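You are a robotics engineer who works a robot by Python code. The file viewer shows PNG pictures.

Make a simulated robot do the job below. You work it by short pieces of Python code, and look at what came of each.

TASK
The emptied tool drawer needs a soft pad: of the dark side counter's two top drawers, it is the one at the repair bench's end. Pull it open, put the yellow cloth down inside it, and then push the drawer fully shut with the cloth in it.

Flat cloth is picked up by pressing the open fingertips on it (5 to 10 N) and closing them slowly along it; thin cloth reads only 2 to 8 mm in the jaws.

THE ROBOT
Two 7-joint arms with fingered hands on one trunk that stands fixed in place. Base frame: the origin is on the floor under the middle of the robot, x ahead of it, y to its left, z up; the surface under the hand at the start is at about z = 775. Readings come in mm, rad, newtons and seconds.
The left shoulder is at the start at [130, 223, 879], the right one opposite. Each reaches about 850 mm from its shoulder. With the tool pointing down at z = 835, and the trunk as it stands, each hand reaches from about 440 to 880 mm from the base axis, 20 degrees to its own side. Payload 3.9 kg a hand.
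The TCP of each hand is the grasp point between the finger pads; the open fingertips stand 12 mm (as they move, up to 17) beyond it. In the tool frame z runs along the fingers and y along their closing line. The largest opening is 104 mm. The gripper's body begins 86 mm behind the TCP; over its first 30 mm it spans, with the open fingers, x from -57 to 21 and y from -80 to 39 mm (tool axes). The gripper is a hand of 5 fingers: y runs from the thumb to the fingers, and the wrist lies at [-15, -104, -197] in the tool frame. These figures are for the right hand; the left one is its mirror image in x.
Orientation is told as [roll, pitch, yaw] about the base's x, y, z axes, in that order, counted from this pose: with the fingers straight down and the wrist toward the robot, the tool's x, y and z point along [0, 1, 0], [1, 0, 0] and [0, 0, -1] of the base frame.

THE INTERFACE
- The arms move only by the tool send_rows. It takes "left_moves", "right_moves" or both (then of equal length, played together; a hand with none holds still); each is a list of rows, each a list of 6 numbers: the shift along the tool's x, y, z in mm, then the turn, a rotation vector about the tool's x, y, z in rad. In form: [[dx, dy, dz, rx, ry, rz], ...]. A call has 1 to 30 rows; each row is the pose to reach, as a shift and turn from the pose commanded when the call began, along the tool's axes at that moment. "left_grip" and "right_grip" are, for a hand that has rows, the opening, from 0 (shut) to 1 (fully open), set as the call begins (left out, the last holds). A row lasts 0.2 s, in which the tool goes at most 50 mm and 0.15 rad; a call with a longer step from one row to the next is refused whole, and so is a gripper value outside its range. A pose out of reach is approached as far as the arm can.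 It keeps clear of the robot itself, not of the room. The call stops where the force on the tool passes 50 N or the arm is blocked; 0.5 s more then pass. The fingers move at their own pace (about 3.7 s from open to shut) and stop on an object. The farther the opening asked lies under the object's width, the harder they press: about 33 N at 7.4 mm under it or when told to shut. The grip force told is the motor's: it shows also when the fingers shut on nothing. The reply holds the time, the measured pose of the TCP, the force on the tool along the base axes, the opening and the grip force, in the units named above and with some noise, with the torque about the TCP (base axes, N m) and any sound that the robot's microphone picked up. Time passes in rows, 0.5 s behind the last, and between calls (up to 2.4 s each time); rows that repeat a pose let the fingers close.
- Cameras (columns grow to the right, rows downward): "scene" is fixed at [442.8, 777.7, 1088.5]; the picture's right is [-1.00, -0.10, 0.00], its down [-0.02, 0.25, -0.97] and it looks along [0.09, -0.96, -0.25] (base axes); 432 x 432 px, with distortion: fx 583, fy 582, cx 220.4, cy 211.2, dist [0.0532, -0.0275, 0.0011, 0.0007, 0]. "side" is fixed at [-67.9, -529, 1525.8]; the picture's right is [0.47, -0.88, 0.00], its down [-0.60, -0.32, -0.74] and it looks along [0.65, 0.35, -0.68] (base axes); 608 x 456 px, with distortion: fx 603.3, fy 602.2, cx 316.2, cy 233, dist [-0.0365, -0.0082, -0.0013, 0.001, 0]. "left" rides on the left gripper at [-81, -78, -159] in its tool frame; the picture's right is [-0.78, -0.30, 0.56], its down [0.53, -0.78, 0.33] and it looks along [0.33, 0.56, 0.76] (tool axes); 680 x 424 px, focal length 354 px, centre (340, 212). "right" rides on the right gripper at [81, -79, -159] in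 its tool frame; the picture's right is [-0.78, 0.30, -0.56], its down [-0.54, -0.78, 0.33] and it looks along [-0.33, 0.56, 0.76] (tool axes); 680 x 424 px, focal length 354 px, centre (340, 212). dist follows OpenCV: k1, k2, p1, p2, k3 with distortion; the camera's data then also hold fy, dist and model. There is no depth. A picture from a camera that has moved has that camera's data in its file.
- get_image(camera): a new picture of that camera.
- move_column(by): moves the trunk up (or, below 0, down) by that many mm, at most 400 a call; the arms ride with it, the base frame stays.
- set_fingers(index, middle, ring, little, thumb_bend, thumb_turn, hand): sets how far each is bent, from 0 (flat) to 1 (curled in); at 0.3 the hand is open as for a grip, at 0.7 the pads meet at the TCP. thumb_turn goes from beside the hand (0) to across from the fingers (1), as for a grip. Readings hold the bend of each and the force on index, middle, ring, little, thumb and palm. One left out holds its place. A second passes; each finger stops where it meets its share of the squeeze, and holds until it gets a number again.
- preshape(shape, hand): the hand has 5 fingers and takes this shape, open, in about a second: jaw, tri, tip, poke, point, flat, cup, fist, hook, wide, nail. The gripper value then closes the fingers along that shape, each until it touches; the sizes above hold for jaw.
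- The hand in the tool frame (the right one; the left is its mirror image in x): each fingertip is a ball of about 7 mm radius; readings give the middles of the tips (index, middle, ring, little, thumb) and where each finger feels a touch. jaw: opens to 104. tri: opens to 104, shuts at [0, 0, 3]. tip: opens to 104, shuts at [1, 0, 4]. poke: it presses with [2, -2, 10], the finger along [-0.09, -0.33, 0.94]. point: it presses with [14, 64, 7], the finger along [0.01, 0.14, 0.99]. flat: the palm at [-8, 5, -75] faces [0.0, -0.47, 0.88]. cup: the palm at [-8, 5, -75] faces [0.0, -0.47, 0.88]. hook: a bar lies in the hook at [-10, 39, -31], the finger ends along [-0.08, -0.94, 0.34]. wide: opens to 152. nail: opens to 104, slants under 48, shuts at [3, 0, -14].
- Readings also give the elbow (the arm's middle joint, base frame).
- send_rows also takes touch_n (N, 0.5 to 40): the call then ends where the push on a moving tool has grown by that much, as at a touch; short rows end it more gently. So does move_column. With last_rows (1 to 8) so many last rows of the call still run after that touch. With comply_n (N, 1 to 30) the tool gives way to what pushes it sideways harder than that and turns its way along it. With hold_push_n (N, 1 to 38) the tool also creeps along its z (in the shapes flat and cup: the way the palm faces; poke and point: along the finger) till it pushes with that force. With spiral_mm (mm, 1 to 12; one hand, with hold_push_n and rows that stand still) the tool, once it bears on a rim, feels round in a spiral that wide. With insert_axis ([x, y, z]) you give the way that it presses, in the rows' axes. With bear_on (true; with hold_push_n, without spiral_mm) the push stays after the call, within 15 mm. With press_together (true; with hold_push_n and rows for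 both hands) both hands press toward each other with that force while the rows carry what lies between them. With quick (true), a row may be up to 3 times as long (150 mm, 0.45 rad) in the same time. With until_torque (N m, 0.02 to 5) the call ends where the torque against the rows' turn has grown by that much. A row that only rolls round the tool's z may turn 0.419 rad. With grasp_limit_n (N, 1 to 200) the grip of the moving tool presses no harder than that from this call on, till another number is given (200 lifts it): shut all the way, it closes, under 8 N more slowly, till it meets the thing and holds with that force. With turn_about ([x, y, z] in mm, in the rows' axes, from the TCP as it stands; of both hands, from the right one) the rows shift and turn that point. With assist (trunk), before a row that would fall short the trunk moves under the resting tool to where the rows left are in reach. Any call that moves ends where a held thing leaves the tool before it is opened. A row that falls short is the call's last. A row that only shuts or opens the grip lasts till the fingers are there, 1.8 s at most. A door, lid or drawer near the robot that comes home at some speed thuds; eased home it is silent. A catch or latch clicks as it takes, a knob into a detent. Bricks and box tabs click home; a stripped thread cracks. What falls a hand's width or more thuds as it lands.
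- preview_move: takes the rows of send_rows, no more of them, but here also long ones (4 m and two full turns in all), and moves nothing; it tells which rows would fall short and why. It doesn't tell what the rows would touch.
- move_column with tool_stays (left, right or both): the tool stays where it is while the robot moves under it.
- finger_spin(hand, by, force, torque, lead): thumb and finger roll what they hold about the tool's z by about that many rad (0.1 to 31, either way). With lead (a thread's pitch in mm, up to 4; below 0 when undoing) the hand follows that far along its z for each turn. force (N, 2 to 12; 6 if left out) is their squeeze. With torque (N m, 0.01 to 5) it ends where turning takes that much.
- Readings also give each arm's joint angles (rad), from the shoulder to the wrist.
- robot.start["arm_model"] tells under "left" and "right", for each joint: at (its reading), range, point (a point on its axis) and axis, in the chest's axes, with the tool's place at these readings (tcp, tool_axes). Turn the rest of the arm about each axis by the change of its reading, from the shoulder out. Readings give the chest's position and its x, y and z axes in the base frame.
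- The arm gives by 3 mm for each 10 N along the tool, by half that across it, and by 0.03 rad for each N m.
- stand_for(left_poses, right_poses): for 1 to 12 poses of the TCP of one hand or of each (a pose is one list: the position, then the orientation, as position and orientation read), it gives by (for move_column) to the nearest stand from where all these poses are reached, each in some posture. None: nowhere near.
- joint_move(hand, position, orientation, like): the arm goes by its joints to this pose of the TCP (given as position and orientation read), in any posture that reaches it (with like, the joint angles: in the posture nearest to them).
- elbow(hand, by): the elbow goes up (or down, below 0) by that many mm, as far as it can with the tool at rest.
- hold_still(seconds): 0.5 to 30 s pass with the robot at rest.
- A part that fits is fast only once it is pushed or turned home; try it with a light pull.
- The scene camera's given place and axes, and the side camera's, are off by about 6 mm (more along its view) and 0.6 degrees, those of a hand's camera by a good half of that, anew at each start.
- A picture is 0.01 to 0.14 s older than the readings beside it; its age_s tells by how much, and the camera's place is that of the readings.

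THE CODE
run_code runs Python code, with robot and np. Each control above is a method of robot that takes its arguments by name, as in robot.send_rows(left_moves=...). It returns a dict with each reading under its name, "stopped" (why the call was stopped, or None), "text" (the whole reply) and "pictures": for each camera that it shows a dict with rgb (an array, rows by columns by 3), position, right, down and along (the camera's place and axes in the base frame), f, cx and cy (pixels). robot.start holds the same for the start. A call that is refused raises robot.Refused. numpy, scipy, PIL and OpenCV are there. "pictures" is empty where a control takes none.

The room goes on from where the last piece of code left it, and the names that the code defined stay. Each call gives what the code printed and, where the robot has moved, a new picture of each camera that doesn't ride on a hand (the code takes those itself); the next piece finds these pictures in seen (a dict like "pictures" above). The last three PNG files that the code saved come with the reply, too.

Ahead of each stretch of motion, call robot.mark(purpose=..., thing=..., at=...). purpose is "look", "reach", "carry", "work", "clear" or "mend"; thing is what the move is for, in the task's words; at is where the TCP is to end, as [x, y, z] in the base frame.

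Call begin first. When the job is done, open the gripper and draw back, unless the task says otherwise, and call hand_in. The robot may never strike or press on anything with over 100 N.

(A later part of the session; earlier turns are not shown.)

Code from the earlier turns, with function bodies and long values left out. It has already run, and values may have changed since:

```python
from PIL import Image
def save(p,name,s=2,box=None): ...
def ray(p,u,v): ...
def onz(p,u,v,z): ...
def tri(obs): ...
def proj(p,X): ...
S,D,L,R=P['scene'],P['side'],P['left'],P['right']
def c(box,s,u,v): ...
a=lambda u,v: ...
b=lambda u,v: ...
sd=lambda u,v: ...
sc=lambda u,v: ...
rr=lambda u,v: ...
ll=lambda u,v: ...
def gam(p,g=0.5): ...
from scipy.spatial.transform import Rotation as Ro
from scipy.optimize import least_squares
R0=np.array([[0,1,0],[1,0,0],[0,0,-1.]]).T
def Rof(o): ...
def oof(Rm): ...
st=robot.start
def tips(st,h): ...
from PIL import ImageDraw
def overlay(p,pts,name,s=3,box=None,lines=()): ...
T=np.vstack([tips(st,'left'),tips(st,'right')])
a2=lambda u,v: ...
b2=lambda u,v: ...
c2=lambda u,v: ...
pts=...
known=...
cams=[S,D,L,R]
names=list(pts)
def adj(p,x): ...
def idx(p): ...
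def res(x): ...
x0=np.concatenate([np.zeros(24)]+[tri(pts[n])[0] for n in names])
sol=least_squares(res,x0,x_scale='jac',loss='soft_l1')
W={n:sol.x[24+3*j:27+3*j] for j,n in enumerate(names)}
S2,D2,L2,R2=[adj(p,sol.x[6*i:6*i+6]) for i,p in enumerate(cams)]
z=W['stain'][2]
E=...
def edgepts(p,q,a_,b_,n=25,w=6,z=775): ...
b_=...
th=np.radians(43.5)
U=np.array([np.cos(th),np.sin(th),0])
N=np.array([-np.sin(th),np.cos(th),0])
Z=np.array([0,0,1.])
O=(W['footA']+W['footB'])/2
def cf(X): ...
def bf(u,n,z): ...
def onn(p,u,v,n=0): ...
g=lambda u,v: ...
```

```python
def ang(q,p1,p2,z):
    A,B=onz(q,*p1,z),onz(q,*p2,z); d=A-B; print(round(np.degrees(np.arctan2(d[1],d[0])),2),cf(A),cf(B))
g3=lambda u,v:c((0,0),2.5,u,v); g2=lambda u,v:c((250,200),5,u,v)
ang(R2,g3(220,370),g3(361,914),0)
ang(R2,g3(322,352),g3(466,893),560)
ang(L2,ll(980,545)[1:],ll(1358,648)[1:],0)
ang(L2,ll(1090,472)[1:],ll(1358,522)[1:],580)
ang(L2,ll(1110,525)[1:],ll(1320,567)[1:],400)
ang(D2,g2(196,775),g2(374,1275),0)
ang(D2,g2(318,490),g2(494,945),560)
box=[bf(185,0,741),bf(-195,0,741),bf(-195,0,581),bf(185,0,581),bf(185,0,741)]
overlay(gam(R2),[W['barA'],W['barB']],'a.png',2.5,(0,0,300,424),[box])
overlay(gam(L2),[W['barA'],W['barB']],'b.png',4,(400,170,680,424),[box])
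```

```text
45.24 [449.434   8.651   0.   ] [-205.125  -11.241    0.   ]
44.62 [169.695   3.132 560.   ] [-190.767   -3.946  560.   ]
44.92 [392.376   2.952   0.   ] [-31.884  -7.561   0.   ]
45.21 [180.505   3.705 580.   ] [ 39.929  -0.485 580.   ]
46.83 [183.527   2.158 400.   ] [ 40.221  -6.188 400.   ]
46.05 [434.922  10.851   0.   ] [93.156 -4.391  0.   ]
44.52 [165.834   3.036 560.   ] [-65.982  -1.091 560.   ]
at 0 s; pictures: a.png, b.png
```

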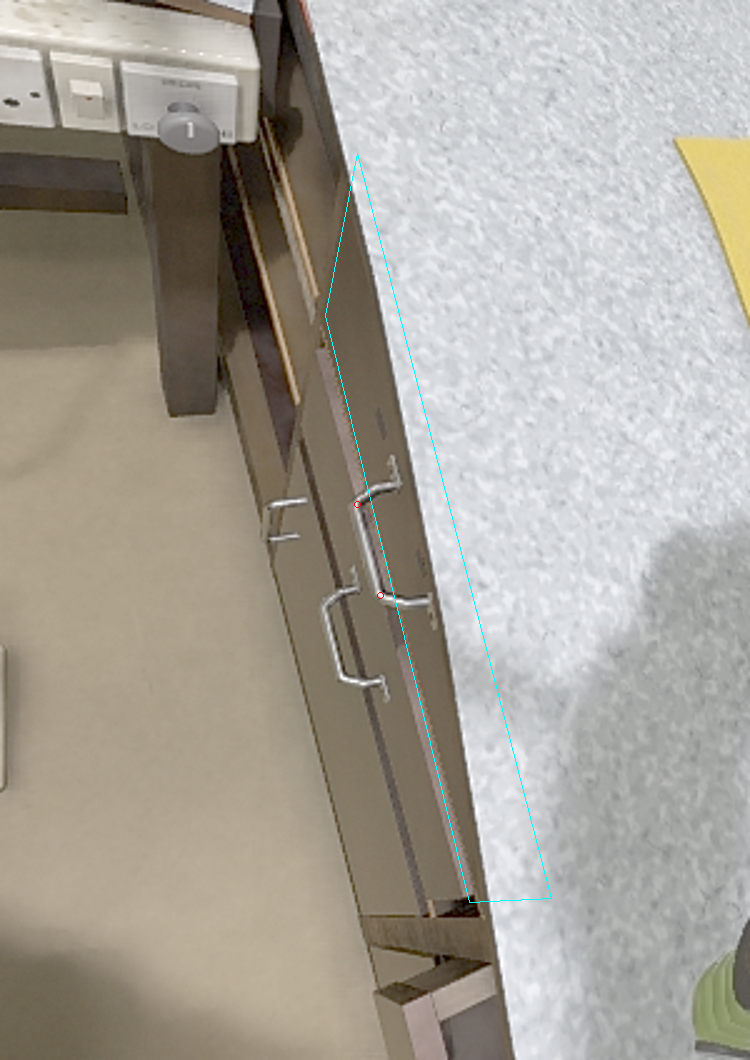

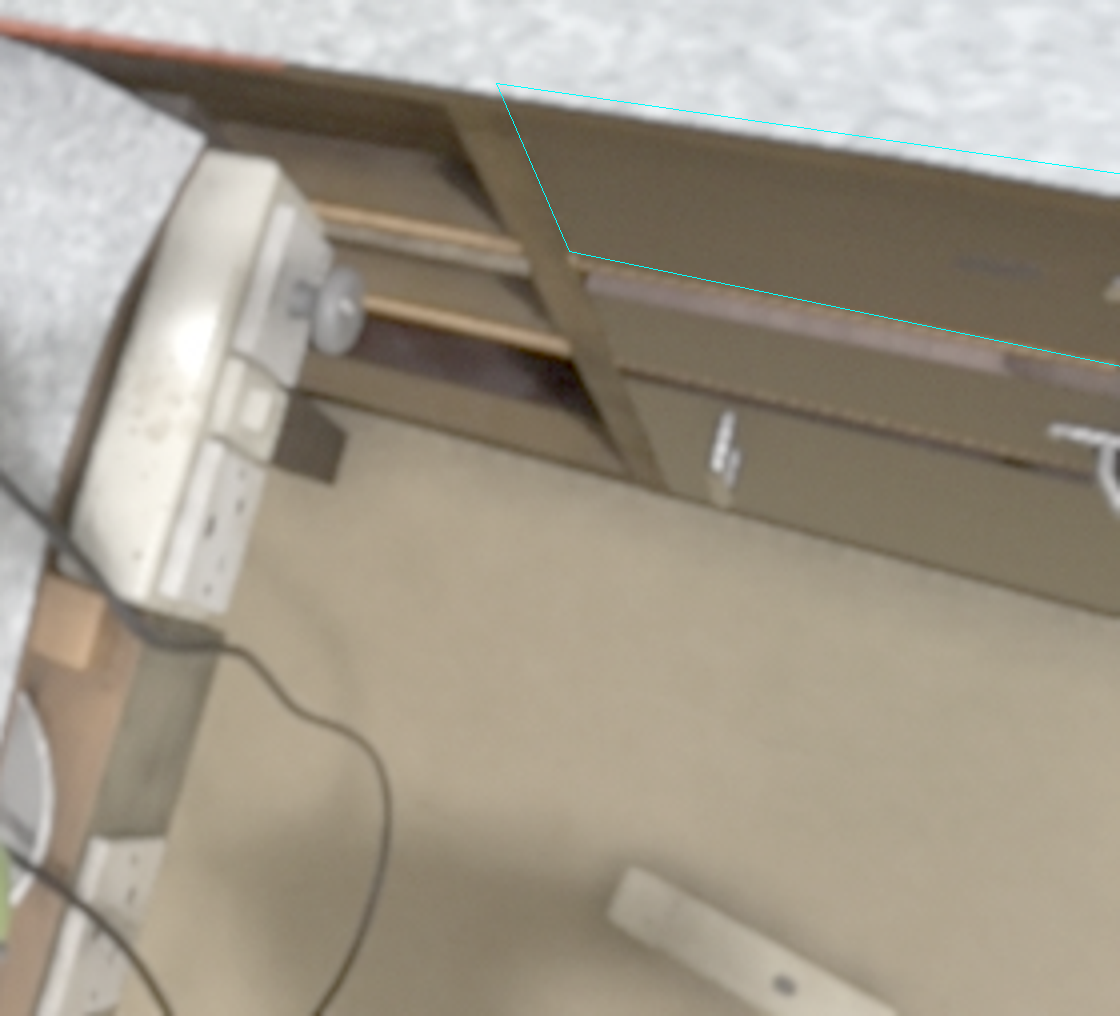

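```python
th=np.radians(45); U=np.array([np.cos(th),np.sin(th),0]); N=np.array([-np.sin(th),np.cos(th),0])
for k in W: print(k,cf(W[k]))
AM=st['arm_model']
def fk(h,q,s=st):
    m=AM[h]; Rm=np.eye(3); t=np.zeros(3); J=[]
    for i in range(7):
        p=np.array(m['point'][i]); ax=np.array(m['axis'][i]); ax=ax/np.linalg.norm(ax)
        J.append(Rm@p+t)
        Ri=Ro.from_rotvec(ax*(q[i]-m['at'][i])).as_matrix()
        t=t+Rm@(p-Ri@p); Rm=Rm@Ri
    C=np.array(s['chest axes']).T; c0=np.array(s['chest position'])
    return C@(Rm@np.array(m['tcp'])+t)+c0, C@Rm@np.array(m['tool_axes']).T, np.array(J)@C.T+c0
for h in ['left','right']:
    p,Rm,J=fk(h,st[h+'_joint angles']); print(p,oof(Rm)); print(J)
def ik(h,p,Rm,q0,s=st,w=.5):
    lo,hi=np.array(AM[h]['range']).T; q0=np.clip(q0,lo+1e-3,hi-1e-3)
    def f(q):
        a_,b_,_=fk(h,q,s); return np.concatenate([a_-p,300*Ro.from_matrix(b_@Rm.T).as_rotvec(),w*(q-q0)])
    r=least_squares(f,q0,bounds=(lo,hi),max_nfev=60); return r.x,np.linalg.norm(r.fun[:6])
def Rh(tilt,under=False,yaw=0):
    t=np.radians(tilt); z=-N*np.cos(t)-Z*np.sin(t); y=Z*np.cos(t)-N*np.sin(t)
    if under: y=-y
    return Ro.from_rotvec(Z*np.radians(yaw)).as_matrix()@np.array([np.cross(y,z),y,z]).T
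from scipy.spatial.transform import Slerp
def sim(h,way,q,s=st,n=6,show=True):
    p0,Rp,_=fk(h,q,s)
    for p,Rm in way:
        sl=Slerp([0,1],Ro.from_matrix([Rp,Rm])); em=0
        for t in np.linspace(0,1,n+1)[1:]:
            q,e=ik(h,p0+(p-p0)*t,sl(t).as_matrix(),q,s); em=max(e,em)
        J=fk(h,q,s)[2]
        if show: print('  ',cf(p).round(),'err',round(e,1),round(em,1),q.round(2),'elb',cf(J[3]).round(),'wr',cf(J[5]).round())
        p0,Rp=p,Rm
    return q
for h in ['left','right']:
  for tilt,un in [(20,False),(35,False),(0,True)]:
    print(h,tilt,un)
    sim(h,[(bf(0,120,700),Rh(tilt,un)),(bf(0,22,660),Rh(tilt,un)),(bf(0,170,660),Rh(tilt,un)),(bf(0,280,660),Rh(tilt,un))],np.array(st[h+'_joint angles']))
```

```text
footA [ 34.369  -0.229 659.829]
barA [ 25.801  22.027 660.205]
barB [-25.536  22.89  660.356]
footB [-34.369   0.229 659.214]
cNL [ 185.188 -171.556  777.45 ]
cNR [ -39.798 -184.755  776.766]
cFL [ 198.604 -399.399  777.354]
cFR [ -25.449 -409.722  776.996]
stain [281.781 -35.847 774.875]
knob [218.019  59.717 705.351]
torch [-128.982 -190.813  787.107]
sdtip [286.253 297.697 759.706]
bar2A [ 21.173  21.889 474.923]
bar2B [-32.148  23.087 477.857]
ironcap [289.539 134.686 775.137]
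mark [-207.826 -145.171  781.324]
[585.633   7.809 983.434] [-0.001 -0.003  0.001]
[[ 128.726  154.142  878.353]
 [ 128.746  223.642  878.338]
 [ 220.893  238.421  909.198]
 [ 434.766  256.268  992.398]
 [ 462.185  185.407 1055.576]
 [ 480.634   23.006 1180.36 ]
 [ 513.862   22.923 1136.514]]
[ 431.441 -341.692 1008.683] [ 0.    -0.002 -0.001]
[[ 128.883 -152.959  878.368]
 [ 128.954 -222.459  878.341]
 [ 117.122 -306.635  927.809]
 [ 104.163 -497.525 1055.727]
 [ 176.794 -462.428 1112.831]
 [ 326.641 -356.696 1205.767]
 [ 359.799 -356.714 1161.868]]
left 20 False
   [ -0. 120. 700.] err 0.0 0.0 [ 1.53  0.28 -1.9   2.08 -1.02 -1.21  1.85] elb [279. 479. 724.] wr [ 15. 341. 669.]
   [ -0.  22. 660.] err 0.0 0.0 [ 1.52  0.08 -1.87  1.65 -1.05 -1.07  2.06] elb [237. 430. 717.] wr [ 15. 243. 629.]
   [ -0. 170. 660.] err 0.0 0.0 [ 1.44  0.36 -2.02  2.12 -1.19 -1.27  1.88] elb [282. 514. 701.] wr [ 15. 391. 629.]
   [ -0. 280. 660.] err 0.0 0.0 [ 1.35  0.56 -2.21  2.35 -1.45 -1.37  1.8 ] elb [299. 587. 694.] wr [ 15. 501. 629.]
left 35 False
   [ -0. 120. 700.] err 0.0 0.0 [ 1.54  0.29 -1.74  2.2  -0.57 -1.15  1.56] elb [284. 481. 730.] wr [ 15. 341. 728.]
   [ -0.  22. 660.] err 0.0 0.0 [ 1.52  0.11 -1.71  1.78 -0.62 -0.94  1.7 ] elb [246. 436. 722.] wr [ 15. 243. 688.]
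   [ -0. 170. 660.] err 0.0 0.0 [ 1.42  0.4  -1.84  2.27 -0.77 -1.16  1.59] elb [287. 525. 701.] wr [ 15. 391. 688.]
   [ -0. 280. 660.] err 4.3 4.3 [ 1.12  0.67 -1.86  2.51 -1.07 -1.1   1.46] elb [280. 646. 666.] wr [ 15. 500. 683.]
left 0 True
   [ -0. 120. 700.] err 0.0 0.0 [ 0.46 -0.38 -0.83  2.2  -0.21 -1.55  3.  ] elb [-53. 518. 580.] wr [-15. 317. 804.]
   [ -0.  22. 660.] err 19.9 19.9 [ 0.61 -0.4  -0.73  1.82 -0.09 -1.27  3.  ] elb [-23. 482. 589.] wr [  1. 230. 754.]
   [ -0. 170. 660.] err 0.0 10.4 [ 0.29 -0.22 -0.85  2.33 -0.2  -1.44  2.99] elb [-56. 591. 564.] wr [-15. 367. 764.]
   [ -0. 280. 660.] err 38.8 38.8 [-0.41 -0.4  -0.74  2.51 -0.19 -1.11  2.36] elb [-220.  679.  672.] wr [-32. 450. 738.]
right 20 False
   [ -0. 120. 700.] err 201.1 201.1 [-0.64  2.57  0.66  2.47  0.33 -2.01  2.41] elb [-223.   12.  997.] wr [-84. 194. 798.]
   [ -0.  22. 660.] err 143.5 192.0 [-0.94  2.57  0.65  2.12  0.08 -2.01  2.39] elb [-206.   -5.  916.] wr [-48. 140. 701.]
   [ -0. 170. 660.] err 240.2 240.2 [-0.86  2.57  0.72  2.42  0.18 -2.01  2.36] elb [-208.   -1.  941.] wr [-80. 204. 758.]
   [ -0. 280. 660.] err 308.8 308.8 [-1.15  2.45  0.89  2.51 -0.36 -2.01  1.96] elb [-239.  -13.  860.] wr [-113.  235.  740.]
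right 35 False
   [ -0. 120. 700.] err 154.7 154.7 [-0.65  2.57  0.8   2.51  0.61 -2.01  2.51] elb [-221.   13.  997.] wr [-80. 215. 822.]
   [ -0.  22. 660.] err 96.9 145.4 [-0.87  2.57  0.71  2.25  0.35 -2.01  2.49] elb [-208.   -2.  936.] wr [-50. 166. 739.]
   [ -0. 170. 660.] err 193.8 193.8 [-0.8   2.57  0.82  2.51  0.53 -2.01  2.53] elb [-210.    2.  958.] wr [-85. 225. 795.]
   [ -0. 280. 660.] err 271.0 271.0 [-0.97  2.57  1.01  2.51  0.49 -2.01  2.43] elb [-202.   -4.  913.] wr [-77. 245. 794.]
right 0 True
   [ -0. 120. 700.] err 81.6 81.6 [-1.06  2.57  1.3   2.42  0.93 -2.01 -0.63] elb [-198.   -4.  894.] wr [-37. 245. 831.]
   [ -0.  22. 660.] err 18.8 70.2 [-1.15  2.57  1.21  2.21  0.73 -1.97 -0.74] elb [-199.   -5.  865.] wr [ -1. 206. 774.]
   [ -0. 170. 660.] err 118.9 118.9 [-1.15  2.57  1.28  2.48  0.87 -2.01 -0.56] elb [-198.   -5.  867.] wr [-57. 257. 810.]
   [ -0. 280. 660.] err 205.5 205.5 [-1.15  2.57  1.39  2.51  1.03 -1.96 -0.52] elb [-198.   -4.  869.] wr [-60. 264. 836.]
at 0 s; pictures: none, as the robot has not moved
```

```python
for uv in [(630,452),(470,482),(300,528),(95,578)]: print('bench',cf(onz(D2,*sd(*uv)[1:],750)).round())
for uv in [(185,525),(100,440),(100,545)]: print('dev',cf(onz(D2,*sd(*uv)[1:],770)).round())
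print('devtop',cf(tri([(S2,*sc(660,925)[1:]),(D2,*sd(183,510)[1:])])[0]))
print('cable',[ (cf(x[0]).round(),x[1]) for x in [tri([(D2,*sd(410,830)[1:]),(L2,*ll(985,800)[1:])]),tri([(D2,*sd(493,590)[1:]),(L2,*ll(945,695)[1:])])]])
rng=np.random.default_rng(0)
def allik(h,p,Rm,s=st,n=40):
    lo,hi=np.array(AM[h]['range']).T; out=[]
    for i in range(n):
        q,e=ik(h,p,Rm,rng.uniform(lo,hi),s)
        if e<1:
            el=fk(h,q,s)[2][3]
            if all(np.abs(q-o[0]).max()>.45 for o in out): out.append((q,el))
    return sorted(out,key=lambda o:o[1][2])
for h in ['left','right']:
  for tilt,un in [(25,False),(0,True)]:
    for n_ in [22,270]:
      print(h,tilt,un,n_)
      for q,el in allik(h,bf(0,n_,660),Rh(tilt,un),n=25): print('   ',q.round(2),cf(el).round(),el.round())
```

```text
bench [256.  27. 750.]
bench [257. 173. 750.]
bench [241. 322. 750.]
bench [230. 490. 750.]
dev [251. 412. 770.]
dev [389. 484. 770.]
dev [246. 481. 770.]
devtop [265.    405.17  781.234]
cable [(array([248., 292., 274.]), [6.8, 6.8]), (array([213., 174., 657.]), [3.3, 3.3])]
left 25 False 22
    [ 0.55 -0.2  -0.77  1.7   0.1  -0.14 -0.16] [  9. 536. 564.] [179. 144. 564.]
    [ 0.64 -0.13 -0.86  1.7   2.57  0.17 -2.53] [ 44. 534. 564.] [204. 168. 564.]
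    [ 0.64 -0.12 -0.87  1.7  -0.61 -0.18  0.67] [ 47. 534. 564.] [207. 170. 564.]
    [ 0.5  -0.26 -0.71  1.7   0.51 -0.17 -0.64] [-12. 535. 566.] [164. 128. 566.]
    [ 0.39 -0.4  -0.57  1.7  -2.17  0.31  1.87] [-66. 529. 581.] [130.  86. 581.]
    [ 0.39 -0.4  -0.57  1.7   0.97 -0.3  -1.27] [-66. 529. 581.] [130.  86. 581.]
    [ 1.41  0.12 -1.71  1.7   2.17  0.92 -1.27] [234. 450. 692.] [398. 242. 692.]
    [ 1.43  0.11 -1.73  1.7  -0.96 -0.94  1.88] [235. 447. 696.] [401. 242. 696.]
left 25 False 270
    [ 0.11  0.49 -0.87  2.4  -1.34 -0.18  1.33] [ 69. 786. 594.] [ 44. 363. 594.]
    [-0.01  0.38 -0.74  2.4  -0.47 -0.04  0.42] [ 21. 791. 594.] [  7. 333. 594.]
    [-0.03  0.36 -0.72  2.4   0.36 -0.04 -0.43] [ 11. 791. 594.] [ -0. 326. 594.]
    [-0.14  0.22 -0.6   2.4   1.35 -0.2  -1.48] [-43. 786. 601.] [-36. 284. 601.]
    [ 0.52  0.67 -1.29  2.4   1.73  0.59 -1.6 ] [182. 743. 611.] [154. 413. 611.]
    [-0.25  0.05 -0.49  2.4  -1.73  0.41  1.54] [-102.  770.  614.] [-66. 231. 614.]
    [ 0.61  0.69 -1.38  2.4  -1.41 -0.67  1.57] [201. 730. 618.] [177. 417. 618.]
    [-0.43 -0.39 -0.28  2.4  -1.76  0.91  1.4 ] [-214.  690.  669.] [-89.  95. 669.]
left 0 True 22
    [ 1.38 -0.02 -1.39  1.79  0.27 -1.25 -2.25] [200. 419. 689.] [396. 197. 689.]
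    [ 1.81 -0.02 -1.76  1.79 -2.72  1.09  1.36] [237. 382. 809.] [448. 196. 809.]
    [ 2.04 -0.09 -1.96  1.79  0.47 -0.97 -1.51] [226. 364. 879.] [453. 175. 879.]
    [ 2.36 -0.28 -2.23  1.79 -2.67  0.79  2.09] [165. 344. 974.] [425. 118. 974.]
left 0 True 270
right 25 False 22
    [ 0.33 -0.02 -0.49  2.05 -1.73 -1.19  1.23] [-287.  337.  551.] [ 110. -205.  551.]
    [ 0.61  0.34 -0.85  2.05  1.68  1.68 -1.92] [-304.  198.  571.] [ 196. -316.  571.]
    [ 0.63  0.35 -0.87  2.05 -1.45 -1.7   1.22] [-304.  191.  573.] [ 201. -321.  573.]
    [ 0.18 -0.4  -0.23  2.05  1.09  0.77 -1.75] [-232.  446.  583.] [ 71. -90. 583.]
right 25 False 270
    [ 0.45 -0.05 -1.37  1.91  1.11  2.01 -2.13] [-254.  334.  552.] [ 135. -185.  552.]
    [ 0.45 -0.05 -1.37  1.91 -2.03 -2.01  1.02] [-254.  334.  552.] [ 135. -185.  552.]
    [-0.1  -0.28 -0.99  1.91 -2.38 -1.49  1.39] [-315.  494.  607.] [ -21. -115.  607.]
right 0 True 22
    [ 0.65 -0.06 -0.51  2.16 -0.88 -1.88 -2.34] [-205.  271.  563.] [ 214. -195.  563.]
    [ 0.65 -0.05 -0.51  2.16  2.27  1.89  0.8 ] [-206.  269.  563.] [ 215. -196.  563.]
    [ 1.98  0.5  -1.95  2.16 -2.39  2.01  2.45] [-174.    3.  861.] [ 425. -362.  861.]
    [ 2.18  0.4  -2.17  2.16  0.91 -1.84 -0.53] [-148.   16.  920.] [ 435. -334.  920.]
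    [ 2.53  0.04 -2.57  2.16  1.17 -1.38 -0.27] [ -80.  103. 1028.] [ 421. -225. 1028.]
right 0 True 270
    [ 0.22 -0.37 -1.14  2.07 -1.53 -2.   -2.14] [-228.  447.  585.] [ 73. -86. 585.]
    [ 0.16 -0.4  -1.11  2.07  1.57  1.92  1.  ] [-235.  466.  593.] [ 56. -78. 593.]
    [ 2.14 -0.38 -2.01  2.07  1.52 -2.01  0.1 ] [ 22. 200. 908.] [425. -84. 908.]
at 0 s; pictures: none, as the robot has not moved
```

```python
cmd={h:(np.array(st[h+'_position'],float),Rof(st[h+'_orientation'])) for h in ['left','right']}
def torows(h,poses):
    p0,Rp=cmd[h]
    return [[float(x) for x in np.concatenate([Rp.T@(p-p0),Ro.from_matrix(Rp.T@Rm).as_rotvec()])] for p,Rm in poses]
r=robot.preview_move(left_moves=torows('left',[(bf(0,120,700),Rh(25)),(bf(0,22,660),Rh(25)),(bf(0,270,660),Rh(25))]))
print({k:v for k,v in r.items()})
def Rd(yaw,lean=0): return Rof([0,-np.radians(lean),np.radians(yaw)])
for u_,n_,yw in [(80,-291,-45),(78,-260,-45),(75,-230,-45),(80,-291,-10),(40,-291,-45),(20,-295,45)]:
    r=robot.preview_move(right_moves=torows('right',[(bf(u_,n_,850),Rd(yw)),(bf(u_,n_,785),Rd(yw)),(bf(u_,n_+50,1000),Rd(yw)),(bf(0,130,1000),Rd(yw)),(bf(0,130,630),Rd(yw))]))
    print(u_,n_,yw,r['text'])
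    print(robot.stand_for(right_poses=[list(bf(u_,n_,785))+list(oof(Rd(yw)))])['text'])
```

```text
{'stopped': None, 'text': 'every row is in reach\nleft fingertips at the last pose, as now bent (base frame): [[374.0, -73.0, 712.0], [387.0, -62.0, 712.0], [397.0, -48.0, 715.0], [395.0, -24.0, 720.0], [343.0, -34.0, 606.0]]', 'every row is in reach': '', 'left fingertips at the last pose, as now bent (base frame)': [[374.0, -73.0, 712.0], [387.0, -62.0, 712.0], [397.0, -48.0, 715.0], [395.0, -24.0, 720.0], [343.0, -34.0, 606.0]], 'pictures': {}}
80 -291 -45 right hand would fall short: row 1, 2, 3, 4, 5 (row 1: joint 2 at its end (1 is at the shoulder); short by 45.0 mm and 0.087 rad; another posture of the arm reaches the last pose; with assist the robot looks for a place from which the rows are in reach)
right fingertips at the last pose, as now bent (base frame): [[504.0, -186.0, 629.0], [492.0, -198.0, 628.0], [480.0, -210.0, 632.0], [468.0, -220.0, 651.0], [417.0, -107.0, 630.0]]
by: None
78 -260 -45 right hand would fall short: row 1, 2, 3, 4, 5 (row 1: joint 2 at its end (1 is at the shoulder); short by 25.0 mm and 0.052 rad; another posture of the arm reaches the last pose; with assist the robot looks for a place from which the rows are in reach)
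right fingertips at the last pose, as now bent (base frame): [[504.0, -186.0, 629.0], [492.0, -198.0, 628.0], [480.0, -210.0, 632.0], [468.0, -220.0, 651.0], [417.0, -107.0, 630.0]]
by: 0.0
75 -230 -45 right hand would fall short: row 1, 3, 4, 5 (row 1: joint 2 at its end (1 is at the shoulder); short by 7.0 mm and 0.017 rad; another posture of the arm reaches the last pose; with assist the robot looks for a place from which the rows are in reach)
right fingertips at the last pose, as now bent (base frame): [[504.0, -186.0, 629.0], [492.0, -198.0, 628.0], [480.0, -210.0, 632.0], [468.0, -220.0, 651.0], [417.0, -107.0, 630.0]]
by: 0.0
80 -291 -10 right hand would fall short: row 1, 2, 3, 4 (row 1: joint 2 at its end (1 is at the shoulder); short by 19.0 mm and 0.0 rad; another posture of the arm reaches the last pose; with assist the robot looks for a place from which the rows are in reach)
right fingertips at the last pose, as now bent (base frame): [[517.0, -153.0, 629.0], [515.0, -170.0, 628.0], [512.0, -187.0, 632.0], [507.0, -201.0, 651.0], [400.0, -139.0, 630.0]]
by: None
40 -291 -45 right hand would fall short: row 1, 3, 4, 5 (row 1: joint 2 at its end (1 is at the shoulder); short by 9.0 mm and 0.017 rad; another posture of the arm reaches the last pose; with assist the robot looks for a place from which the rows are in reach)
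right fingertips at the last pose, as now bent (base frame): [[504.0, -186.0, 629.0], [492.0, -198.0, 628.0], [480.0, -210.0, 632.0], [468.0, -220.0, 651.0], [417.0, -107.0, 630.0]]
by: 0.0
20 -295 45 right hand would fall short: row 1, 2, 3, 4 (row 1: joint 2 at its end (1 is at the shoulder); short by 44.0 mm and 0.087 rad; another posture of the arm reaches the last pose; with assist the robot looks for a place from which the rows are in reach)
right fingertips at the last pose, as now bent (base frame): [[495.0, -104.0, 629.0], [508.0, -115.0, 628.0], [520.0, -127.0, 632.0], [529.0, -139.0, 651.0], [417.0, -191.0, 630.0]]
by: None
at 0 s; pictures: scene, side
```

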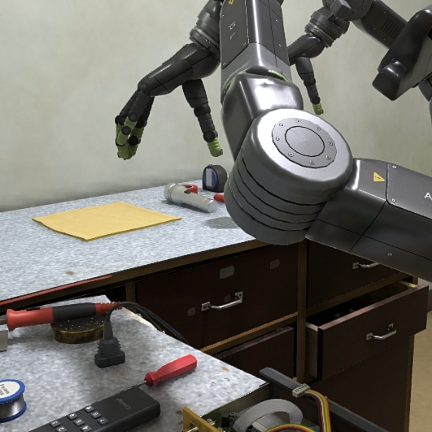

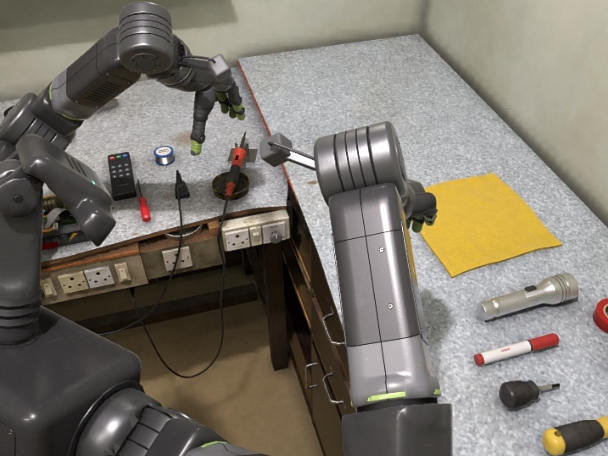

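```python
Rm=Rd(0)
data=[]
for wx,wz in [(130,1600),(130,1700),(130,1800),(400,1550),(400,1650),(400,1750),(600,1400),(600,1500),(600,1600),(700,1250),(700,1350),(700,1450),(740,1200),(740,1300)]:
    p=np.array([wx,-223,wz])-Rm@[-15,-104,-197]
    Rm2=Rd(0,80); p=np.array([wx,-223,wz])-Rm2@[-15,-104,-197]
    r=robot.stand_for(right_poses=[list(p)+list(oof(Rm2))]); by=r['by']
    print(wx,wz,by,None if by is None else np.hypot(wx-130,wz-879-by))
def raised(d,s=st):
    s=dict(s); s['chest position']=list(np.array(s['chest position'])+[0,0,d]); return s
for d in [0,200]:
  for p in [bf(75,-240,785),bf(0,130,1000),bf(0,130,620)]:
    print(d,cf(p))
    for q,el in allik('right',p,Rd(-45),raised(d),n=25): print('   ',q.round(2),cf(el).round(),el.round())
```

```text
130 1600 200.0 521.0
130 1700 300.0 521.0
130 1800 300.0 621.0
400 1550 300.0 458.84746920954024
400 1650 300.0 542.9005433778824
400 1750 None None
600 1400 None None
600 1500 None None
600 1600 None None
700 1250 None None
700 1350 None None
700 1450 None None
740 1200 None None
740 1300 None None
0 [  75. -240.  785.]
    [ 1.77 -0.08  0.46  0.98 -0.81 -1.59  0.3 ] [-44.  97. 818.] [ 451. -204.  818.]
    [ 1.76  0.33 -0.4   0.98  0.07 -1.75  0.73] [-139.   24.  818.] [ 436. -322.  818.]
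    [ 2.07  0.58 -1.3   0.98 -2.29  1.57 -2.05] [-201.   -5.  901.] [ 412. -387.  901.]
    [-0.94  2.54  1.55  0.98  1.06 -1.47  1.16] [-208.   -3.  932.] [ 406. -390.  932.]
    [ 2.22  0.6  -1.62  0.98  1.08 -1.46  1.16] [-208.   -2.  935.] [ 405. -390.  935.]
    [ 2.31  0.59 -1.82  0.98 -1.92  1.39 -1.94] [-209.    2.  956.] [ 402. -387.  956.]
    [-0.79  2.57  1.23  0.98 -1.85  1.35 -1.93] [-208.    5.  966.] [ 400. -385.  966.]
    [ 2.5  -0.23  2.3   0.98 -2.54 -0.79  0.39] [ -37.  149. 1019.] [ 419. -162. 1019.]
0 [  -0.  130. 1000.]
0 [ -0. 130. 620.]
    [ 0.57 -0.35 -0.39  2.33  2.15  2.01 -2.66] [-158.  355.  579.] [ 188. -102.  579.]
    [ 0.58 -0.35 -0.39  2.33 -1.   -2.01  0.48] [-158.  355.  579.] [ 188. -102.  579.]
    [ 1.92  0.58 -1.72  2.33  1.   -2.01  2.48] [-199.   -4.  849.] [ 413. -385.  849.]
    [ 2.26  0.48 -2.07  2.33 -1.98  1.71 -0.5 ] [-174.   10.  944.] [ 421. -357.  944.]
    [ 2.77  0.01 -2.57  2.33 -1.77  1.02 -0.28] [-104.  139. 1091.] [ 379. -216. 1091.]
200 [  75. -240.  785.]
    [ 1.37  0.06  0.17  0.99 -0.46 -1.37  0.57] [-107.  103.  898.] [ 402. -244.  898.]
    [ 1.45  0.42 -0.6   0.99  0.2  -1.43  0.98] [-184.   37.  930.] [ 395. -345.  930.]
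    [ 1.62 -0.3   1.07  0.99 -1.19 -1.03  0.24] [-19. 157. 965.] [ 427. -144.  965.]
    [ 1.64  0.56 -1.12  0.99  0.58 -1.34  1.2 ] [-207.    8.  982.] [ 399. -382.  982.]
    [ 1.8   0.6  -1.48  0.99 -2.33  1.24 -1.82] [-210.   -2. 1020.] [ 404. -391. 1020.]
    [ 1.85  0.6  -1.59  0.99  0.88 -1.21  1.35] [-208.   -4. 1033.] [ 406. -392. 1033.]
    [-1.15  2.56  1.24  0.99  1.07 -1.1   1.43] [-201.   -5. 1066.] [ 413. -387. 1066.]
    [-1.13  2.57  1.19  0.99 -2.04  1.08 -1.7 ] [-199.   -5. 1071.] [ 414. -385. 1071.]
    [ 2.1  -0.28  2.15  0.99 -2.18 -0.53  0.32] [  -7.  138. 1095.] [ 448. -149. 1095.]
    [ 2.11  0.53 -2.18  0.99 -1.88  0.99 -1.65] [-187.   -1. 1096.] [ 420. -374. 1096.]
    [ 2.19 -0.2   2.39  0.99  0.59  0.45 -2.64] [ -21.  122. 1120.] [ 450. -170. 1120.]
    [ 2.24  0.41 -2.57  0.99  1.56 -0.81  1.53] [-158.   14. 1131.] [ 430. -343. 1131.]
200 [  -0.  130. 1000.]
    [ 2.47  0.59 -1.58  2.26 -1.56  2.01 -0.79] [-223.   14. 1203.] [ 383. -389. 1203.]
    [ 2.53  0.59 -1.64  2.26  1.6  -1.95  2.35] [-228.   20. 1217.] [ 376. -388. 1217.]
    [-0.51  2.56  1.4   2.26 -1.51  1.86 -0.79] [-235.   31. 1241.] [ 362. -386. 1241.]
    [-0.48  2.57  1.36  2.26  1.65 -1.83  2.35] [-237.   35. 1249.] [ 358. -384. 1249.]
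200 [ -0. 130. 620.]
    [ 0.28 -0.08 -0.4   1.96  2.43  1.54 -2.09] [-284.  359.  753.] [  96. -189.  753.]
    [ 0.43  0.18 -0.63  1.96 -0.5  -1.73  1.32] [-309.  268.  754.] [ 142. -270.  754.]
    [ 0.62  0.37 -0.88  1.96  2.86  1.84 -1.55] [-312.  190.  775.] [ 196. -328.  775.]
    [ 0.19 -0.4  -0.17  1.96 -0.89 -1.28  0.8 ] [-232.  444.  782.] [ 73. -91. 782.]
    [ 0.92  0.53 -1.25  1.96  0.02 -1.88  1.93] [-290.  108.  821.] [ 270. -370.  821.]
    [ 1.23  0.56 -1.62  1.96 -2.86  1.84 -0.91] [-252.   55.  876.] [ 333. -381.  876.]
    [ 1.79  0.36 -2.28  1.96  0.7  -1.56  2.74] [-145.   27.  996.] [ 430. -325.  996.]
    [ 2.    0.13 -2.57  1.96 -2.28  1.33 -0.16] [ -76.   59. 1057.] [ 455. -254. 1057.]
at 0 s; pictures: scene, side
```

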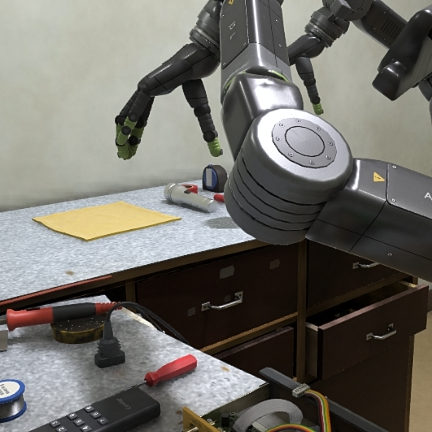

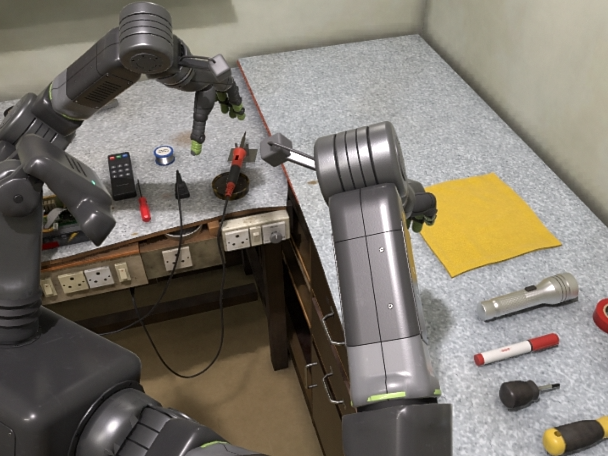

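```python
def pw(h,wx,wz,lean):
    Rm=Rd(0,lean); sg=1 if h=='left' else -1
    return [float(x) for x in list(np.array([wx,223*sg,wz])-Rm@[15*sg,-104,-197])+list(oof(Rm))]
last=None
for wz in range(1440,1900,15):
    by=robot.stand_for(left_poses=[pw('left',60,wz,110)])['by']
    if by!=last: print(wz,by)
    last=by
for wzl in [1400,1560,1660,1760]:
    by0=robot.stand_for(left_poses=[pw('left',60,wzl,110)])['by']
    lo,hi=450,850
    for i in range(7):
        m=(lo+hi)/2
        by=robot.stand_for(left_poses=[pw('left',60,wzl,110)],right_poses=[pw('right',m,885+by0,50)])['by']
        if by is None: hi=m
        else: lo=m; b_=by
    print(by0,lo,b_)
```

```text
1440 100.0
1530 200.0
1635 300.0
1830 None
100.0 718.75 0.0
200.0 668.75 100.0
300.0 631.25 200.0
300.0 609.375 300.0
at 0 s; pictures: scene, side
```

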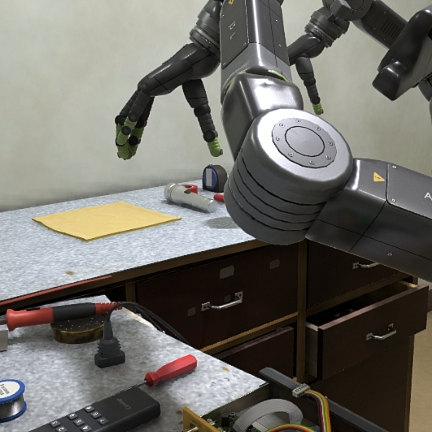

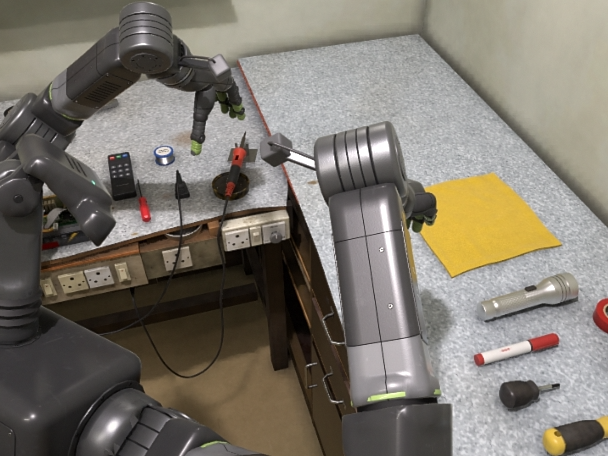

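```python
Rc=Rd(-41.6,1.2); pc=bf(80,-238,787)
q0=np.array(st['right_joint angles'])
best=[]
for seed in [[1.9,.5,-.9,1,.5,-1.7,1],[2.07,.58,-1.3,1,.85,-1.57,1.09],[2.22,.6,-1.62,.98,1.08,-1.46,1.16],[2.4,.55,-1.9,1,1.3,-1.35,1.2],[2.55,.45,-2.25,1,1.6,-1.2,1.2]]:
    q1,e=ik('right',pc+[0,0,60],Rc,np.array(seed))
    print(q1.round(2),round(e,2),cf(fk('right',q1)[2][3]).round())
    for t in np.linspace(0,1,6):
        p,Rm,J=fk('right',q0+(q1-q0)*t); print('    ',cf(p).round(),np.degrees(oof(Rm)).round(),cf(J[3]).round())
def stand(d):
    s=dict(st); pit=0.443*(1-d/330); s['chest position']=[95.4-0.42*d,-.9,894.5+d]
    s['chest axes']=Ro.from_rotvec([0,pit,0]).as_matrix().T; return s
q,e=ik('right',pc,Rc,np.array([2.22,.6,-1.62,.98,1.08,-1.46,1.16]))
q=sim('right',[(bf(75,-225,860),Rd(-42,5)),(bf(30,-110,960),Rd(-45,15))],q)
for d in [50,100,150,200]: q,e=ik('right',bf(30,-110,960),Rd(-45,15),q,stand(d))
q=sim('right',[(bf(30,-110,960),Rd(-45,15)),(bf(0,90,920),Rd(-45,10)),(bf(0,90,740),Rd(-45,0)),(bf(0,160,625),Rd(-45,-15))],q,stand(200))
q=np.array(st['left_joint angles'])
for d in [50,100,150,200]: q,e=ik('left',*cmd['left'],q,stand(d))
print('left',q,e)
q=sim('left',[(bf(60,130,830),Rd(-30,35)),(bf(0,80,700),Rh(35)),(bf(0,22,660),Rh(35)),(bf(0,150,660),Rh(35)),(bf(0,290,660),Rh(35))],q,stand(200))
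```

```text
[ 2.02  0.47 -0.89  0.91  0.54 -1.7   0.85] 0.0 [-169.    5.  895.]
     [-155.   13. 1009.] [ 0. -0. -0.] [-497.  135. 1056.]
     [-233. -113.  983.] [ 17.  -5. -20.] [-524.  100.  953.]
     [-239. -207.  892.] [ 27.   3. -33.] [-486.   53.  865.]
     [-155. -255.  807.] [ 26.  12. -37.] [-397.    8.  822.]
     [ -31. -260.  785.] [ 15.  12. -39.] [-281.  -14.  834.]
     [  80. -238.  847.] [  0.  -1. -42.] [-169.    5.  895.]
[ 2.18  0.54 -1.28  0.91  0.87 -1.6   0.97] 0.0 [-191.    2.  932.]
     [-155.   13. 1009.] [ 0. -0. -0.] [-497.  135. 1056.]
     [-227. -107.  972.] [ 19.  -1. -20.] [-526.  103.  955.]
     [-218. -192.  875.] [ 30.   8. -30.] [-490.   55.  872.]
     [-125. -231.  793.] [ 29.  17. -34.] [-402.    8.  836.]
     [  -8. -238.  776.] [ 16.  16. -37.] [-293.  -16.  860.]
     [  80. -238.  847.] [  0.  -1. -42.] [-191.    2.  932.]
[ 2.31  0.56 -1.6   0.91  1.11 -1.5   1.04] 0.0 [-200.    6.  962.]
     [-155.   13. 1009.] [ 0. -0. -0.] [-497.  135. 1056.]
     [-221. -104.  963.] [ 22.   1. -20.] [-527.  104.  955.]
     [-199. -181.  861.] [ 34.  12. -28.] [-489.   55.  873.]
     [ -97. -211.  780.] [ 32.  21. -30.] [-401.    6.  844.]
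     [  13. -218.  766.] [ 17.  19. -35.] [-294.  -16.  880.]
     [  80. -238.  847.] [  0.  -1. -42.] [-200.    6.  962.]
[ 2.43  0.54 -1.89  0.91  1.33 -1.39  1.08] 0.0 [-203.   15.  991.]
     [-155.   13. 1009.] [ 0. -0. -0.] [-497.  135. 1056.]
     [-216. -101.  953.] [ 25.   3. -19.] [-528.  104.  952.]
     [-178. -170.  846.] [ 38.  16. -25.] [-487.   53.  871.]
     [ -67. -190.  766.] [ 35.  25. -26.] [-394.    3.  850.]
     [  35. -197.  753.] [ 18.  22. -33.] [-288.  -16.  898.]
     [  80. -238.  847.] [  0.  -1. -42.] [-203.   15.  991.]
[ 2.57  0.47 -2.25  0.91  1.61 -1.24  1.09] 0.0 [-197.   32. 1026.]
     [-155.   13. 1009.] [ 0. -0. -0.] [-497.  135. 1056.]
     [-206.  -96.  940.] [ 28.   5. -18.] [-528.  102.  947.]
     [-147. -153.  826.] [ 43.  20. -20.] [-479.   48.  866.]
     [ -24. -155.  745.] [ 40.  30. -20.] [-379.   -2.  856.]
     [  65. -165.  731.] [ 19.  26. -29.] [-273.  -14.  919.]
     [  80. -238.  847.] [  0.  -1. -42.] [-197.   32. 1026.]
   [  75. -225.  860.] err 0.0 0.0 [ 2.34  0.61 -1.61  1.07  1.06 -1.53  1.13] elb [-218.    3.  967.] wr [  54. -105. 1047.]
   [  30. -110.  960.] err 0.0 0.0 [ 2.56  0.71 -1.58  1.58  1.05 -1.9   1.39] elb [-267.   14. 1015.] wr [  15.   42. 1123.]
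   [  30. -110.  960.] err 0.0 0.0 [ 1.98  0.66 -1.82  1.51  0.86 -1.54  1.66] elb [-287.   51. 1147.] wr [  15.   42. 1123.]
   [ -0.  90. 920.] err 0.0 0.0 [ 1.93  0.58 -1.76  2.07  1.02 -1.93  2.17] elb [-261.   55. 1138.] wr [ -15.  227. 1096.]
   [ -0.  90. 740.] err 0.0 0.0 [ 1.61  0.58 -1.91  1.9   0.8  -1.61  2.24] elb [-261.   54. 1046.] wr [-15. 195. 937.]
   [ -0. 160. 625.] err 0.0 0.0 [ 1.38  0.51 -1.92  1.73  0.82 -1.37  2.27] elb [-249.   74.  978.] wr [-15. 210. 843.]
left [ 1.728  0.249 -1.263  1.486  0.928 -1.62   1.12 ] 0.00017247848912205227
   [ 60. 130. 830.] err 0.0 0.0 [ 1.28  0.32 -1.61  1.92 -0.13 -1.11  1.43] elb [234. 543. 947.] wr [ 23. 326. 932.]
   [ -0.  80. 700.] err 0.0 0.0 [ 0.99  0.13 -1.75  1.29 -1.27 -0.74  2.26] elb [156. 534. 860.] wr [ 15. 301. 728.]
   [ -0.  22. 660.] err 0.0 0.0 [ 0.99 -0.13 -1.83  0.79 -1.46 -0.72  2.63] elb [ 94. 478. 863.] wr [ 15. 243. 688.]
   [ -0. 150. 660.] err 0.0 0.0 [ 0.91  0.26 -1.84  1.39 -1.38 -0.85  2.3 ] elb [169. 580. 845.] wr [ 15. 371. 688.]
   [  0. 290. 660.] err 0.0 0.0 [ 0.81  0.57 -1.95  1.74 -1.52 -1.    2.23] elb [204. 681. 854.] wr [ 15. 511. 688.]
at 0 s; pictures: none, as the robot has not moved
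```

```python
from scipy.interpolate import PchipInterpolator
def path(h,way,step=40,rot=.11,n=None,ease=True):
    P_=[cmd[h][0]]+[w[0] for w in way]; Rs=Ro.from_matrix([cmd[h][1]]+[w[1] for w in way])
    d=[max(np.linalg.norm(P_[i+1]-P_[i])/step,(Rs[i].inv()*Rs[i+1]).magnitude()/rot,1e-3) for i in range(len(way))]
    s=np.concatenate([[0],np.cumsum(d)]); n=n or int(np.ceil(s[-1]*(1.25 if ease else 1)))
    t=np.arange(1,n+1)/n
    if ease: t=.5*t+.5*(3*t**2-2*t**3)
    t=np.clip(t*s[-1],0,s[-1])
    return list(zip(PchipInterpolator(s,np.array(P_))(t),Slerp(s,Rs)(t).as_matrix()))
for u_,n_,yw in [(80,-238,-41.6),(70,-236,-41.6),(70,-236,-32),(60,-238,-38)]:
    Rc=Rd(yw,1.2)
    ps=path('right',[(bf(u_-25,n_+28,860),Rd(yw+4,3)),(bf(u_,n_,810),Rc),(bf(u_,n_,783),Rc)])
    print(u_,n_,yw,len(ps),robot.preview_move(right_moves=torows('right',ps))['text'].split('\n')[0])
def margin(h,p,Rm,q0,s):
    lo,hi=np.array(AM[h]['range']).T
    def f(q):
        a_,b_,_=fk(h,q,s); m=np.minimum(q-lo,hi-q)
        return np.concatenate([a_-p,300*Ro.from_matrix(b_@Rm.T).as_rotvec(),5*np.maximum(.4-m,0),.2*(q-q0)])
    r=least_squares(f,q0); q=r.x
    print(cf(p).round(),np.degrees(oof(Rm)).round(),'m',np.minimum(q-lo,hi-q).min().round(2),q.round(2),'e',np.linalg.norm(r.fun[:6]).round(1),cf(fk(h,q,s)[2][[3,5]]).round().tolist()); return q
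q=margin('right',bf(70,-236,787),Rd(-38,1.2),np.array([-.9,2.5,1.5,1,1.06,-1.47,1.16]),st)
q=margin('right',bf(60,-200,880),Rd(-38,3),q,st)
q=margin('right',bf(0,-110,960),Rd(-38,8),q,st)
for d in [100,200]: q=margin('right',bf(0,-110,960),Rd(-38,8),q,stand(d))
for p,Rm in [(bf(-20,90,930),Rd(-40,5)),(bf(-20,85,750),Rd(-42,-5)),(bf(-20,130,660),Rd(-42,-12)),(bf(-20,170,620),Rd(-42,-20))]: q=margin('right',p,Rm,q,stand(200))
```

```text
80 -238 -41.6 14 every row is in reach
70 -236 -41.6 14 every row is in reach
70 -236 -32 14 every row is in reach
60 -238 -38 13 every row is in reach
[  70. -236.  787.] [  0.  -1. -38.] m 0.08 [-0.82  2.48  1.32  1.09  1.22 -1.33  1.13] e 0.0 [[-232.0, -2.0, 957.0], [42.0, -130.0, 982.0]]
[  60. -200.  880.] [  0.  -3. -38.] m 0.1 [-0.76  2.47  1.55  1.19  1.12 -1.58  1.09] e 0.0 [[-242.0, 1.0, 976.0], [31.0, -88.0, 1071.0]]
[  -0. -110.  960.] [  0.  -8. -38.] m 0.22 [-0.31  2.35  1.23  1.6   1.36 -1.67  1.3 ] e 0.0 [[-320.0, 36.0, 1053.0], [-31.0, 18.0, 1141.0]]
[  -0. -110.  960.] [  0.  -8. -38.] m 0.26 [-0.77  2.3   1.37  1.65  1.13 -1.6   1.4 ] e 0.0 [[-330.0, 31.0, 1091.0], [-31.0, 18.0, 1141.0]]
[  -0. -110.  960.] [  0.  -8. -38.] m 0.14 [-0.89  2.42  0.96  1.58  1.14 -1.26  1.59] e 0.0 [[-324.0, 63.0, 1205.0], [-31.0, 18.0, 1141.0]]
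[-20.  90. 930.] [ -0.  -5. -40.] m 0.06 [-0.89  2.51  1.09  2.14  1.21 -1.61  2.16] e 0.0 [[-296.0, 70.0, 1215.0], [-46.0, 209.0, 1117.0]]
[-20.  85. 750.] [ -0.   5. -42.] m -0.06 [-1.15  2.62  0.79  1.96  1.03 -1.23  2.35] e 0.1 [[-247.0, 61.0, 1148.0], [-40.0, 171.0, 956.0]]
[-20. 130. 660.] [ -0.  12. -42.] m -0.18 [-1.33  2.73  0.73  1.85  0.98 -1.08  2.47] e 0.1 [[-209.0, 69.0, 1094.0], [-38.0, 190.0, 875.0]]
[-20. 170. 620.] [ -0.  20. -42.] m -0.26 [-1.42  2.78  0.72  1.78  1.04 -0.95  2.46] e 0.1 [[-195.0, 76.0, 1068.0], [-37.0, 200.0, 841.0]]
at 0 s; pictures: scene, side
```

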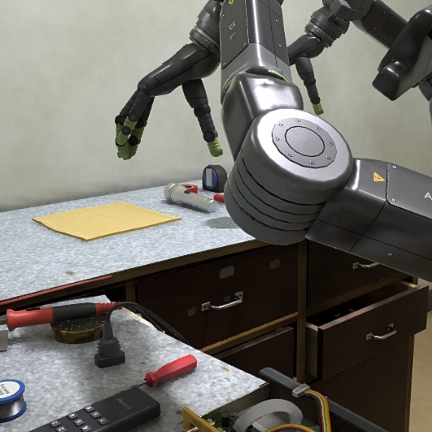

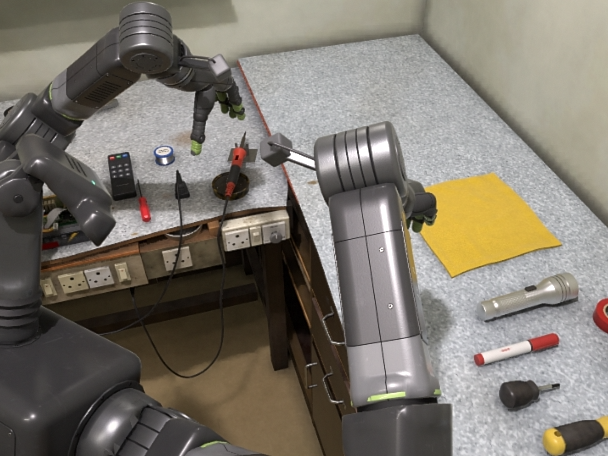

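```python
out=[]
for u_,n_,z_,ln in [(60,-205,930,5),(40,-190,980,10),(40,-200,1000,20),(0,-130,980,10),(-40,-90,980,5),(60,-220,960,20)]:
  for yw in [-40,-20]:
    for seed in [[1.9,.5,-.9,1,.5,-1.7,1],[2.07,.58,-1.3,1,.85,-1.57,1.09],[2.3,.6,-1.7,.98,1.1,-1.46,1.16]]:
        q1,e=ik('right',bf(u_,n_,z_),Rd(yw,ln),np.array(seed))
        if e>1: continue
        F=[fk('right',q0+(q1-q0)*t) for t in np.linspace(0,1,21)]
        ps=np.array([f[0] for f in F]); el=np.array([f[2][3] for f in F]); d=ps[-1]-ps[0]; L_=np.linalg.norm(d); d/=L_
        dev=np.linalg.norm(np.cross(ps-ps[0],d),axis=1).max()
        tot=np.linalg.norm(np.diff(ps,axis=0),axis=1).sum()+np.linalg.norm(ps[-1]-pc)
        print((u_,n_,z_,ln,yw),q1.round(2),'dev %d minz %d elbmin %d total %d'%(dev,ps[:,2].min(),el[:,2].min(),tot))
print(np.linalg.norm(pc-ps[0]))
```

```text
(60, -205, 930, 5, -40) [ 2.13  0.51 -0.87  1.07  0.55 -1.86  0.82] dev 222 minz 837 elbmin 833 total 779
(60, -205, 930, 5, -40) [ 2.3   0.59 -1.26  1.07  0.88 -1.74  0.96] dev 201 minz 831 elbmin 849 total 750
(60, -205, 930, 5, -40) [ 2.49  0.61 -1.64  1.07  1.15 -1.6   1.05] dev 182 minz 821 elbmin 858 total 738
(60, -205, 930, 5, -20) [ 2.09  0.59 -0.8   1.13  0.72 -1.74  0.54] dev 206 minz 860 elbmin 836 total 740
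(60, -205, 930, 5, -20) [ 2.25  0.68 -1.16  1.13  0.99 -1.61  0.66] dev 189 minz 855 elbmin 852 total 715
(60, -205, 930, 5, -20) [ 2.46  0.71 -1.57  1.13  1.26 -1.45  0.73] dev 172 minz 846 elbmin 864 total 699
(40, -190, 980, 10, -40) [ 2.18  0.53 -0.83  1.17  0.49 -1.94  0.79] dev 222 minz 866 elbmin 839 total 813
(40, -190, 980, 10, -40) [ 2.37  0.62 -1.23  1.17  0.83 -1.82  0.96] dev 200 minz 860 elbmin 856 total 784
(40, -190, 980, 10, -40) [ 2.55  0.65 -1.58  1.17  1.08 -1.69  1.05] dev 185 minz 853 elbmin 864 total 771
(40, -190, 980, 10, -20) [ 2.14  0.62 -0.75  1.23  0.69 -1.8   0.54] dev 202 minz 892 elbmin 842 total 766
(40, -190, 980, 10, -20) [ 2.34  0.73 -1.17  1.23  1.   -1.64  0.68] dev 183 minz 886 elbmin 861 total 739
(40, -190, 980, 10, -20) [ 2.55  0.76 -1.55  1.23  1.23 -1.49  0.76] dev 169 minz 879 elbmin 871 total 727
(40, -200, 1000, 20, -40) [ 2.17  0.56 -0.87  1.27  0.41 -1.87  0.81] dev 222 minz 874 elbmin 840 total 831
(40, -200, 1000, 20, -40) [ 2.39  0.66 -1.28  1.27  0.73 -1.75  1.  ] dev 203 minz 866 elbmin 859 total 806
(40, -200, 1000, 20, -40) [ 2.6   0.68 -1.66  1.27  0.98 -1.61  1.12] dev 187 minz 857 elbmin 868 total 797
(40, -200, 1000, 20, -20) [ 2.09  0.65 -0.72  1.35  0.61 -1.71  0.56] dev 199 minz 905 elbmin 842 total 776
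(40, -200, 1000, 20, -20) [ 2.32  0.78 -1.15  1.35  0.89 -1.56  0.72] dev 183 minz 899 elbmin 863 total 753
(40, -200, 1000, 20, -20) [ 2.51  0.82 -1.46  1.35  1.06 -1.43  0.81] dev 173 minz 894 elbmin 873 total 744
(0, -130, 980, 10, -40) [ 2.36  0.75 -1.17  1.51  0.9  -2.01  1.09] dev 178 minz 878 elbmin 863 total 723
(0, -130, 980, 10, -40) [ 2.38  0.76 -1.2   1.51  0.92 -1.99  1.1 ] dev 176 minz 878 elbmin 865 total 721
(0, -130, 980, 10, -40) [ 2.57  0.79 -1.5   1.51  1.1  -1.86  1.19] dev 164 minz 876 elbmin 873 total 708
(0, -130, 980, 10, -20) [ 2.1   0.74 -0.72  1.56  0.81 -1.98  0.69] dev 175 minz 901 elbmin 849 total 703
(0, -130, 980, 10, -20) [ 2.24  0.82 -0.97  1.56  0.98 -1.86  0.78] dev 165 minz 901 elbmin 863 total 687
(0, -130, 980, 10, -20) [ 2.61  0.91 -1.52  1.56  1.25 -1.62  0.9 ] dev 148 minz 898 elbmin 880 total 669
(-40, -90, 980, 5, -40) [ 2.57  0.87 -1.4   1.64  1.2  -2.01  1.22] dev 150 minz 890 elbmin 878 total 680
(-40, -90, 980, 5, -40) [ 2.57  0.87 -1.4   1.64  1.2  -2.01  1.22] dev 150 minz 890 elbmin 878 total 680
(-40, -90, 980, 5, -40) [ 2.68  0.88 -1.55  1.64  1.28 -1.94  1.25] dev 145 minz 889 elbmin 881 total 677
(-40, -90, 980, 5, -20) [ 2.27  0.89 -0.93  1.67  1.11 -2.01  0.84] dev 149 minz 909 elbmin 869 total 663
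(-40, -90, 980, 5, -20) [ 2.36  0.93 -1.07  1.67  1.19 -1.94  0.88] dev 145 minz 909 elbmin 875 total 657
(-40, -90, 980, 5, -20) [ 2.65  0.98 -1.48  1.67  1.36 -1.76  0.93] dev 135 minz 907 elbmin 885 total 647
(60, -220, 960, 20, -40) [ 2.11  0.56 -0.92  1.23  0.42 -1.77  0.87] dev 223 minz 850 elbmin 835 total 805
(60, -220, 960, 20, -40) [ 2.31  0.64 -1.31  1.23  0.7  -1.66  1.04] dev 205 minz 841 elbmin 852 total 784
(60, -220, 960, 20, -40) [ 2.53  0.66 -1.69  1.23  0.95 -1.53  1.16] dev 189 minz 830 elbmin 863 total 775
(60, -220, 960, 20, -20) [ 2.02  0.66 -0.75  1.32  0.6  -1.61  0.59] dev 201 minz 882 elbmin 835 total 752
(60, -220, 960, 20, -20) [ 2.22  0.76 -1.13  1.32  0.83 -1.48  0.74] dev 187 minz 877 elbmin 856 total 733
(60, -220, 960, 20, -20) [ 2.5   0.8  -1.6   1.32  1.07 -1.3   0.87] dev 172 minz 866 elbmin 870 total 721
409.6940867121852
at 0 s; pictures: none, as the robot has not moved
```

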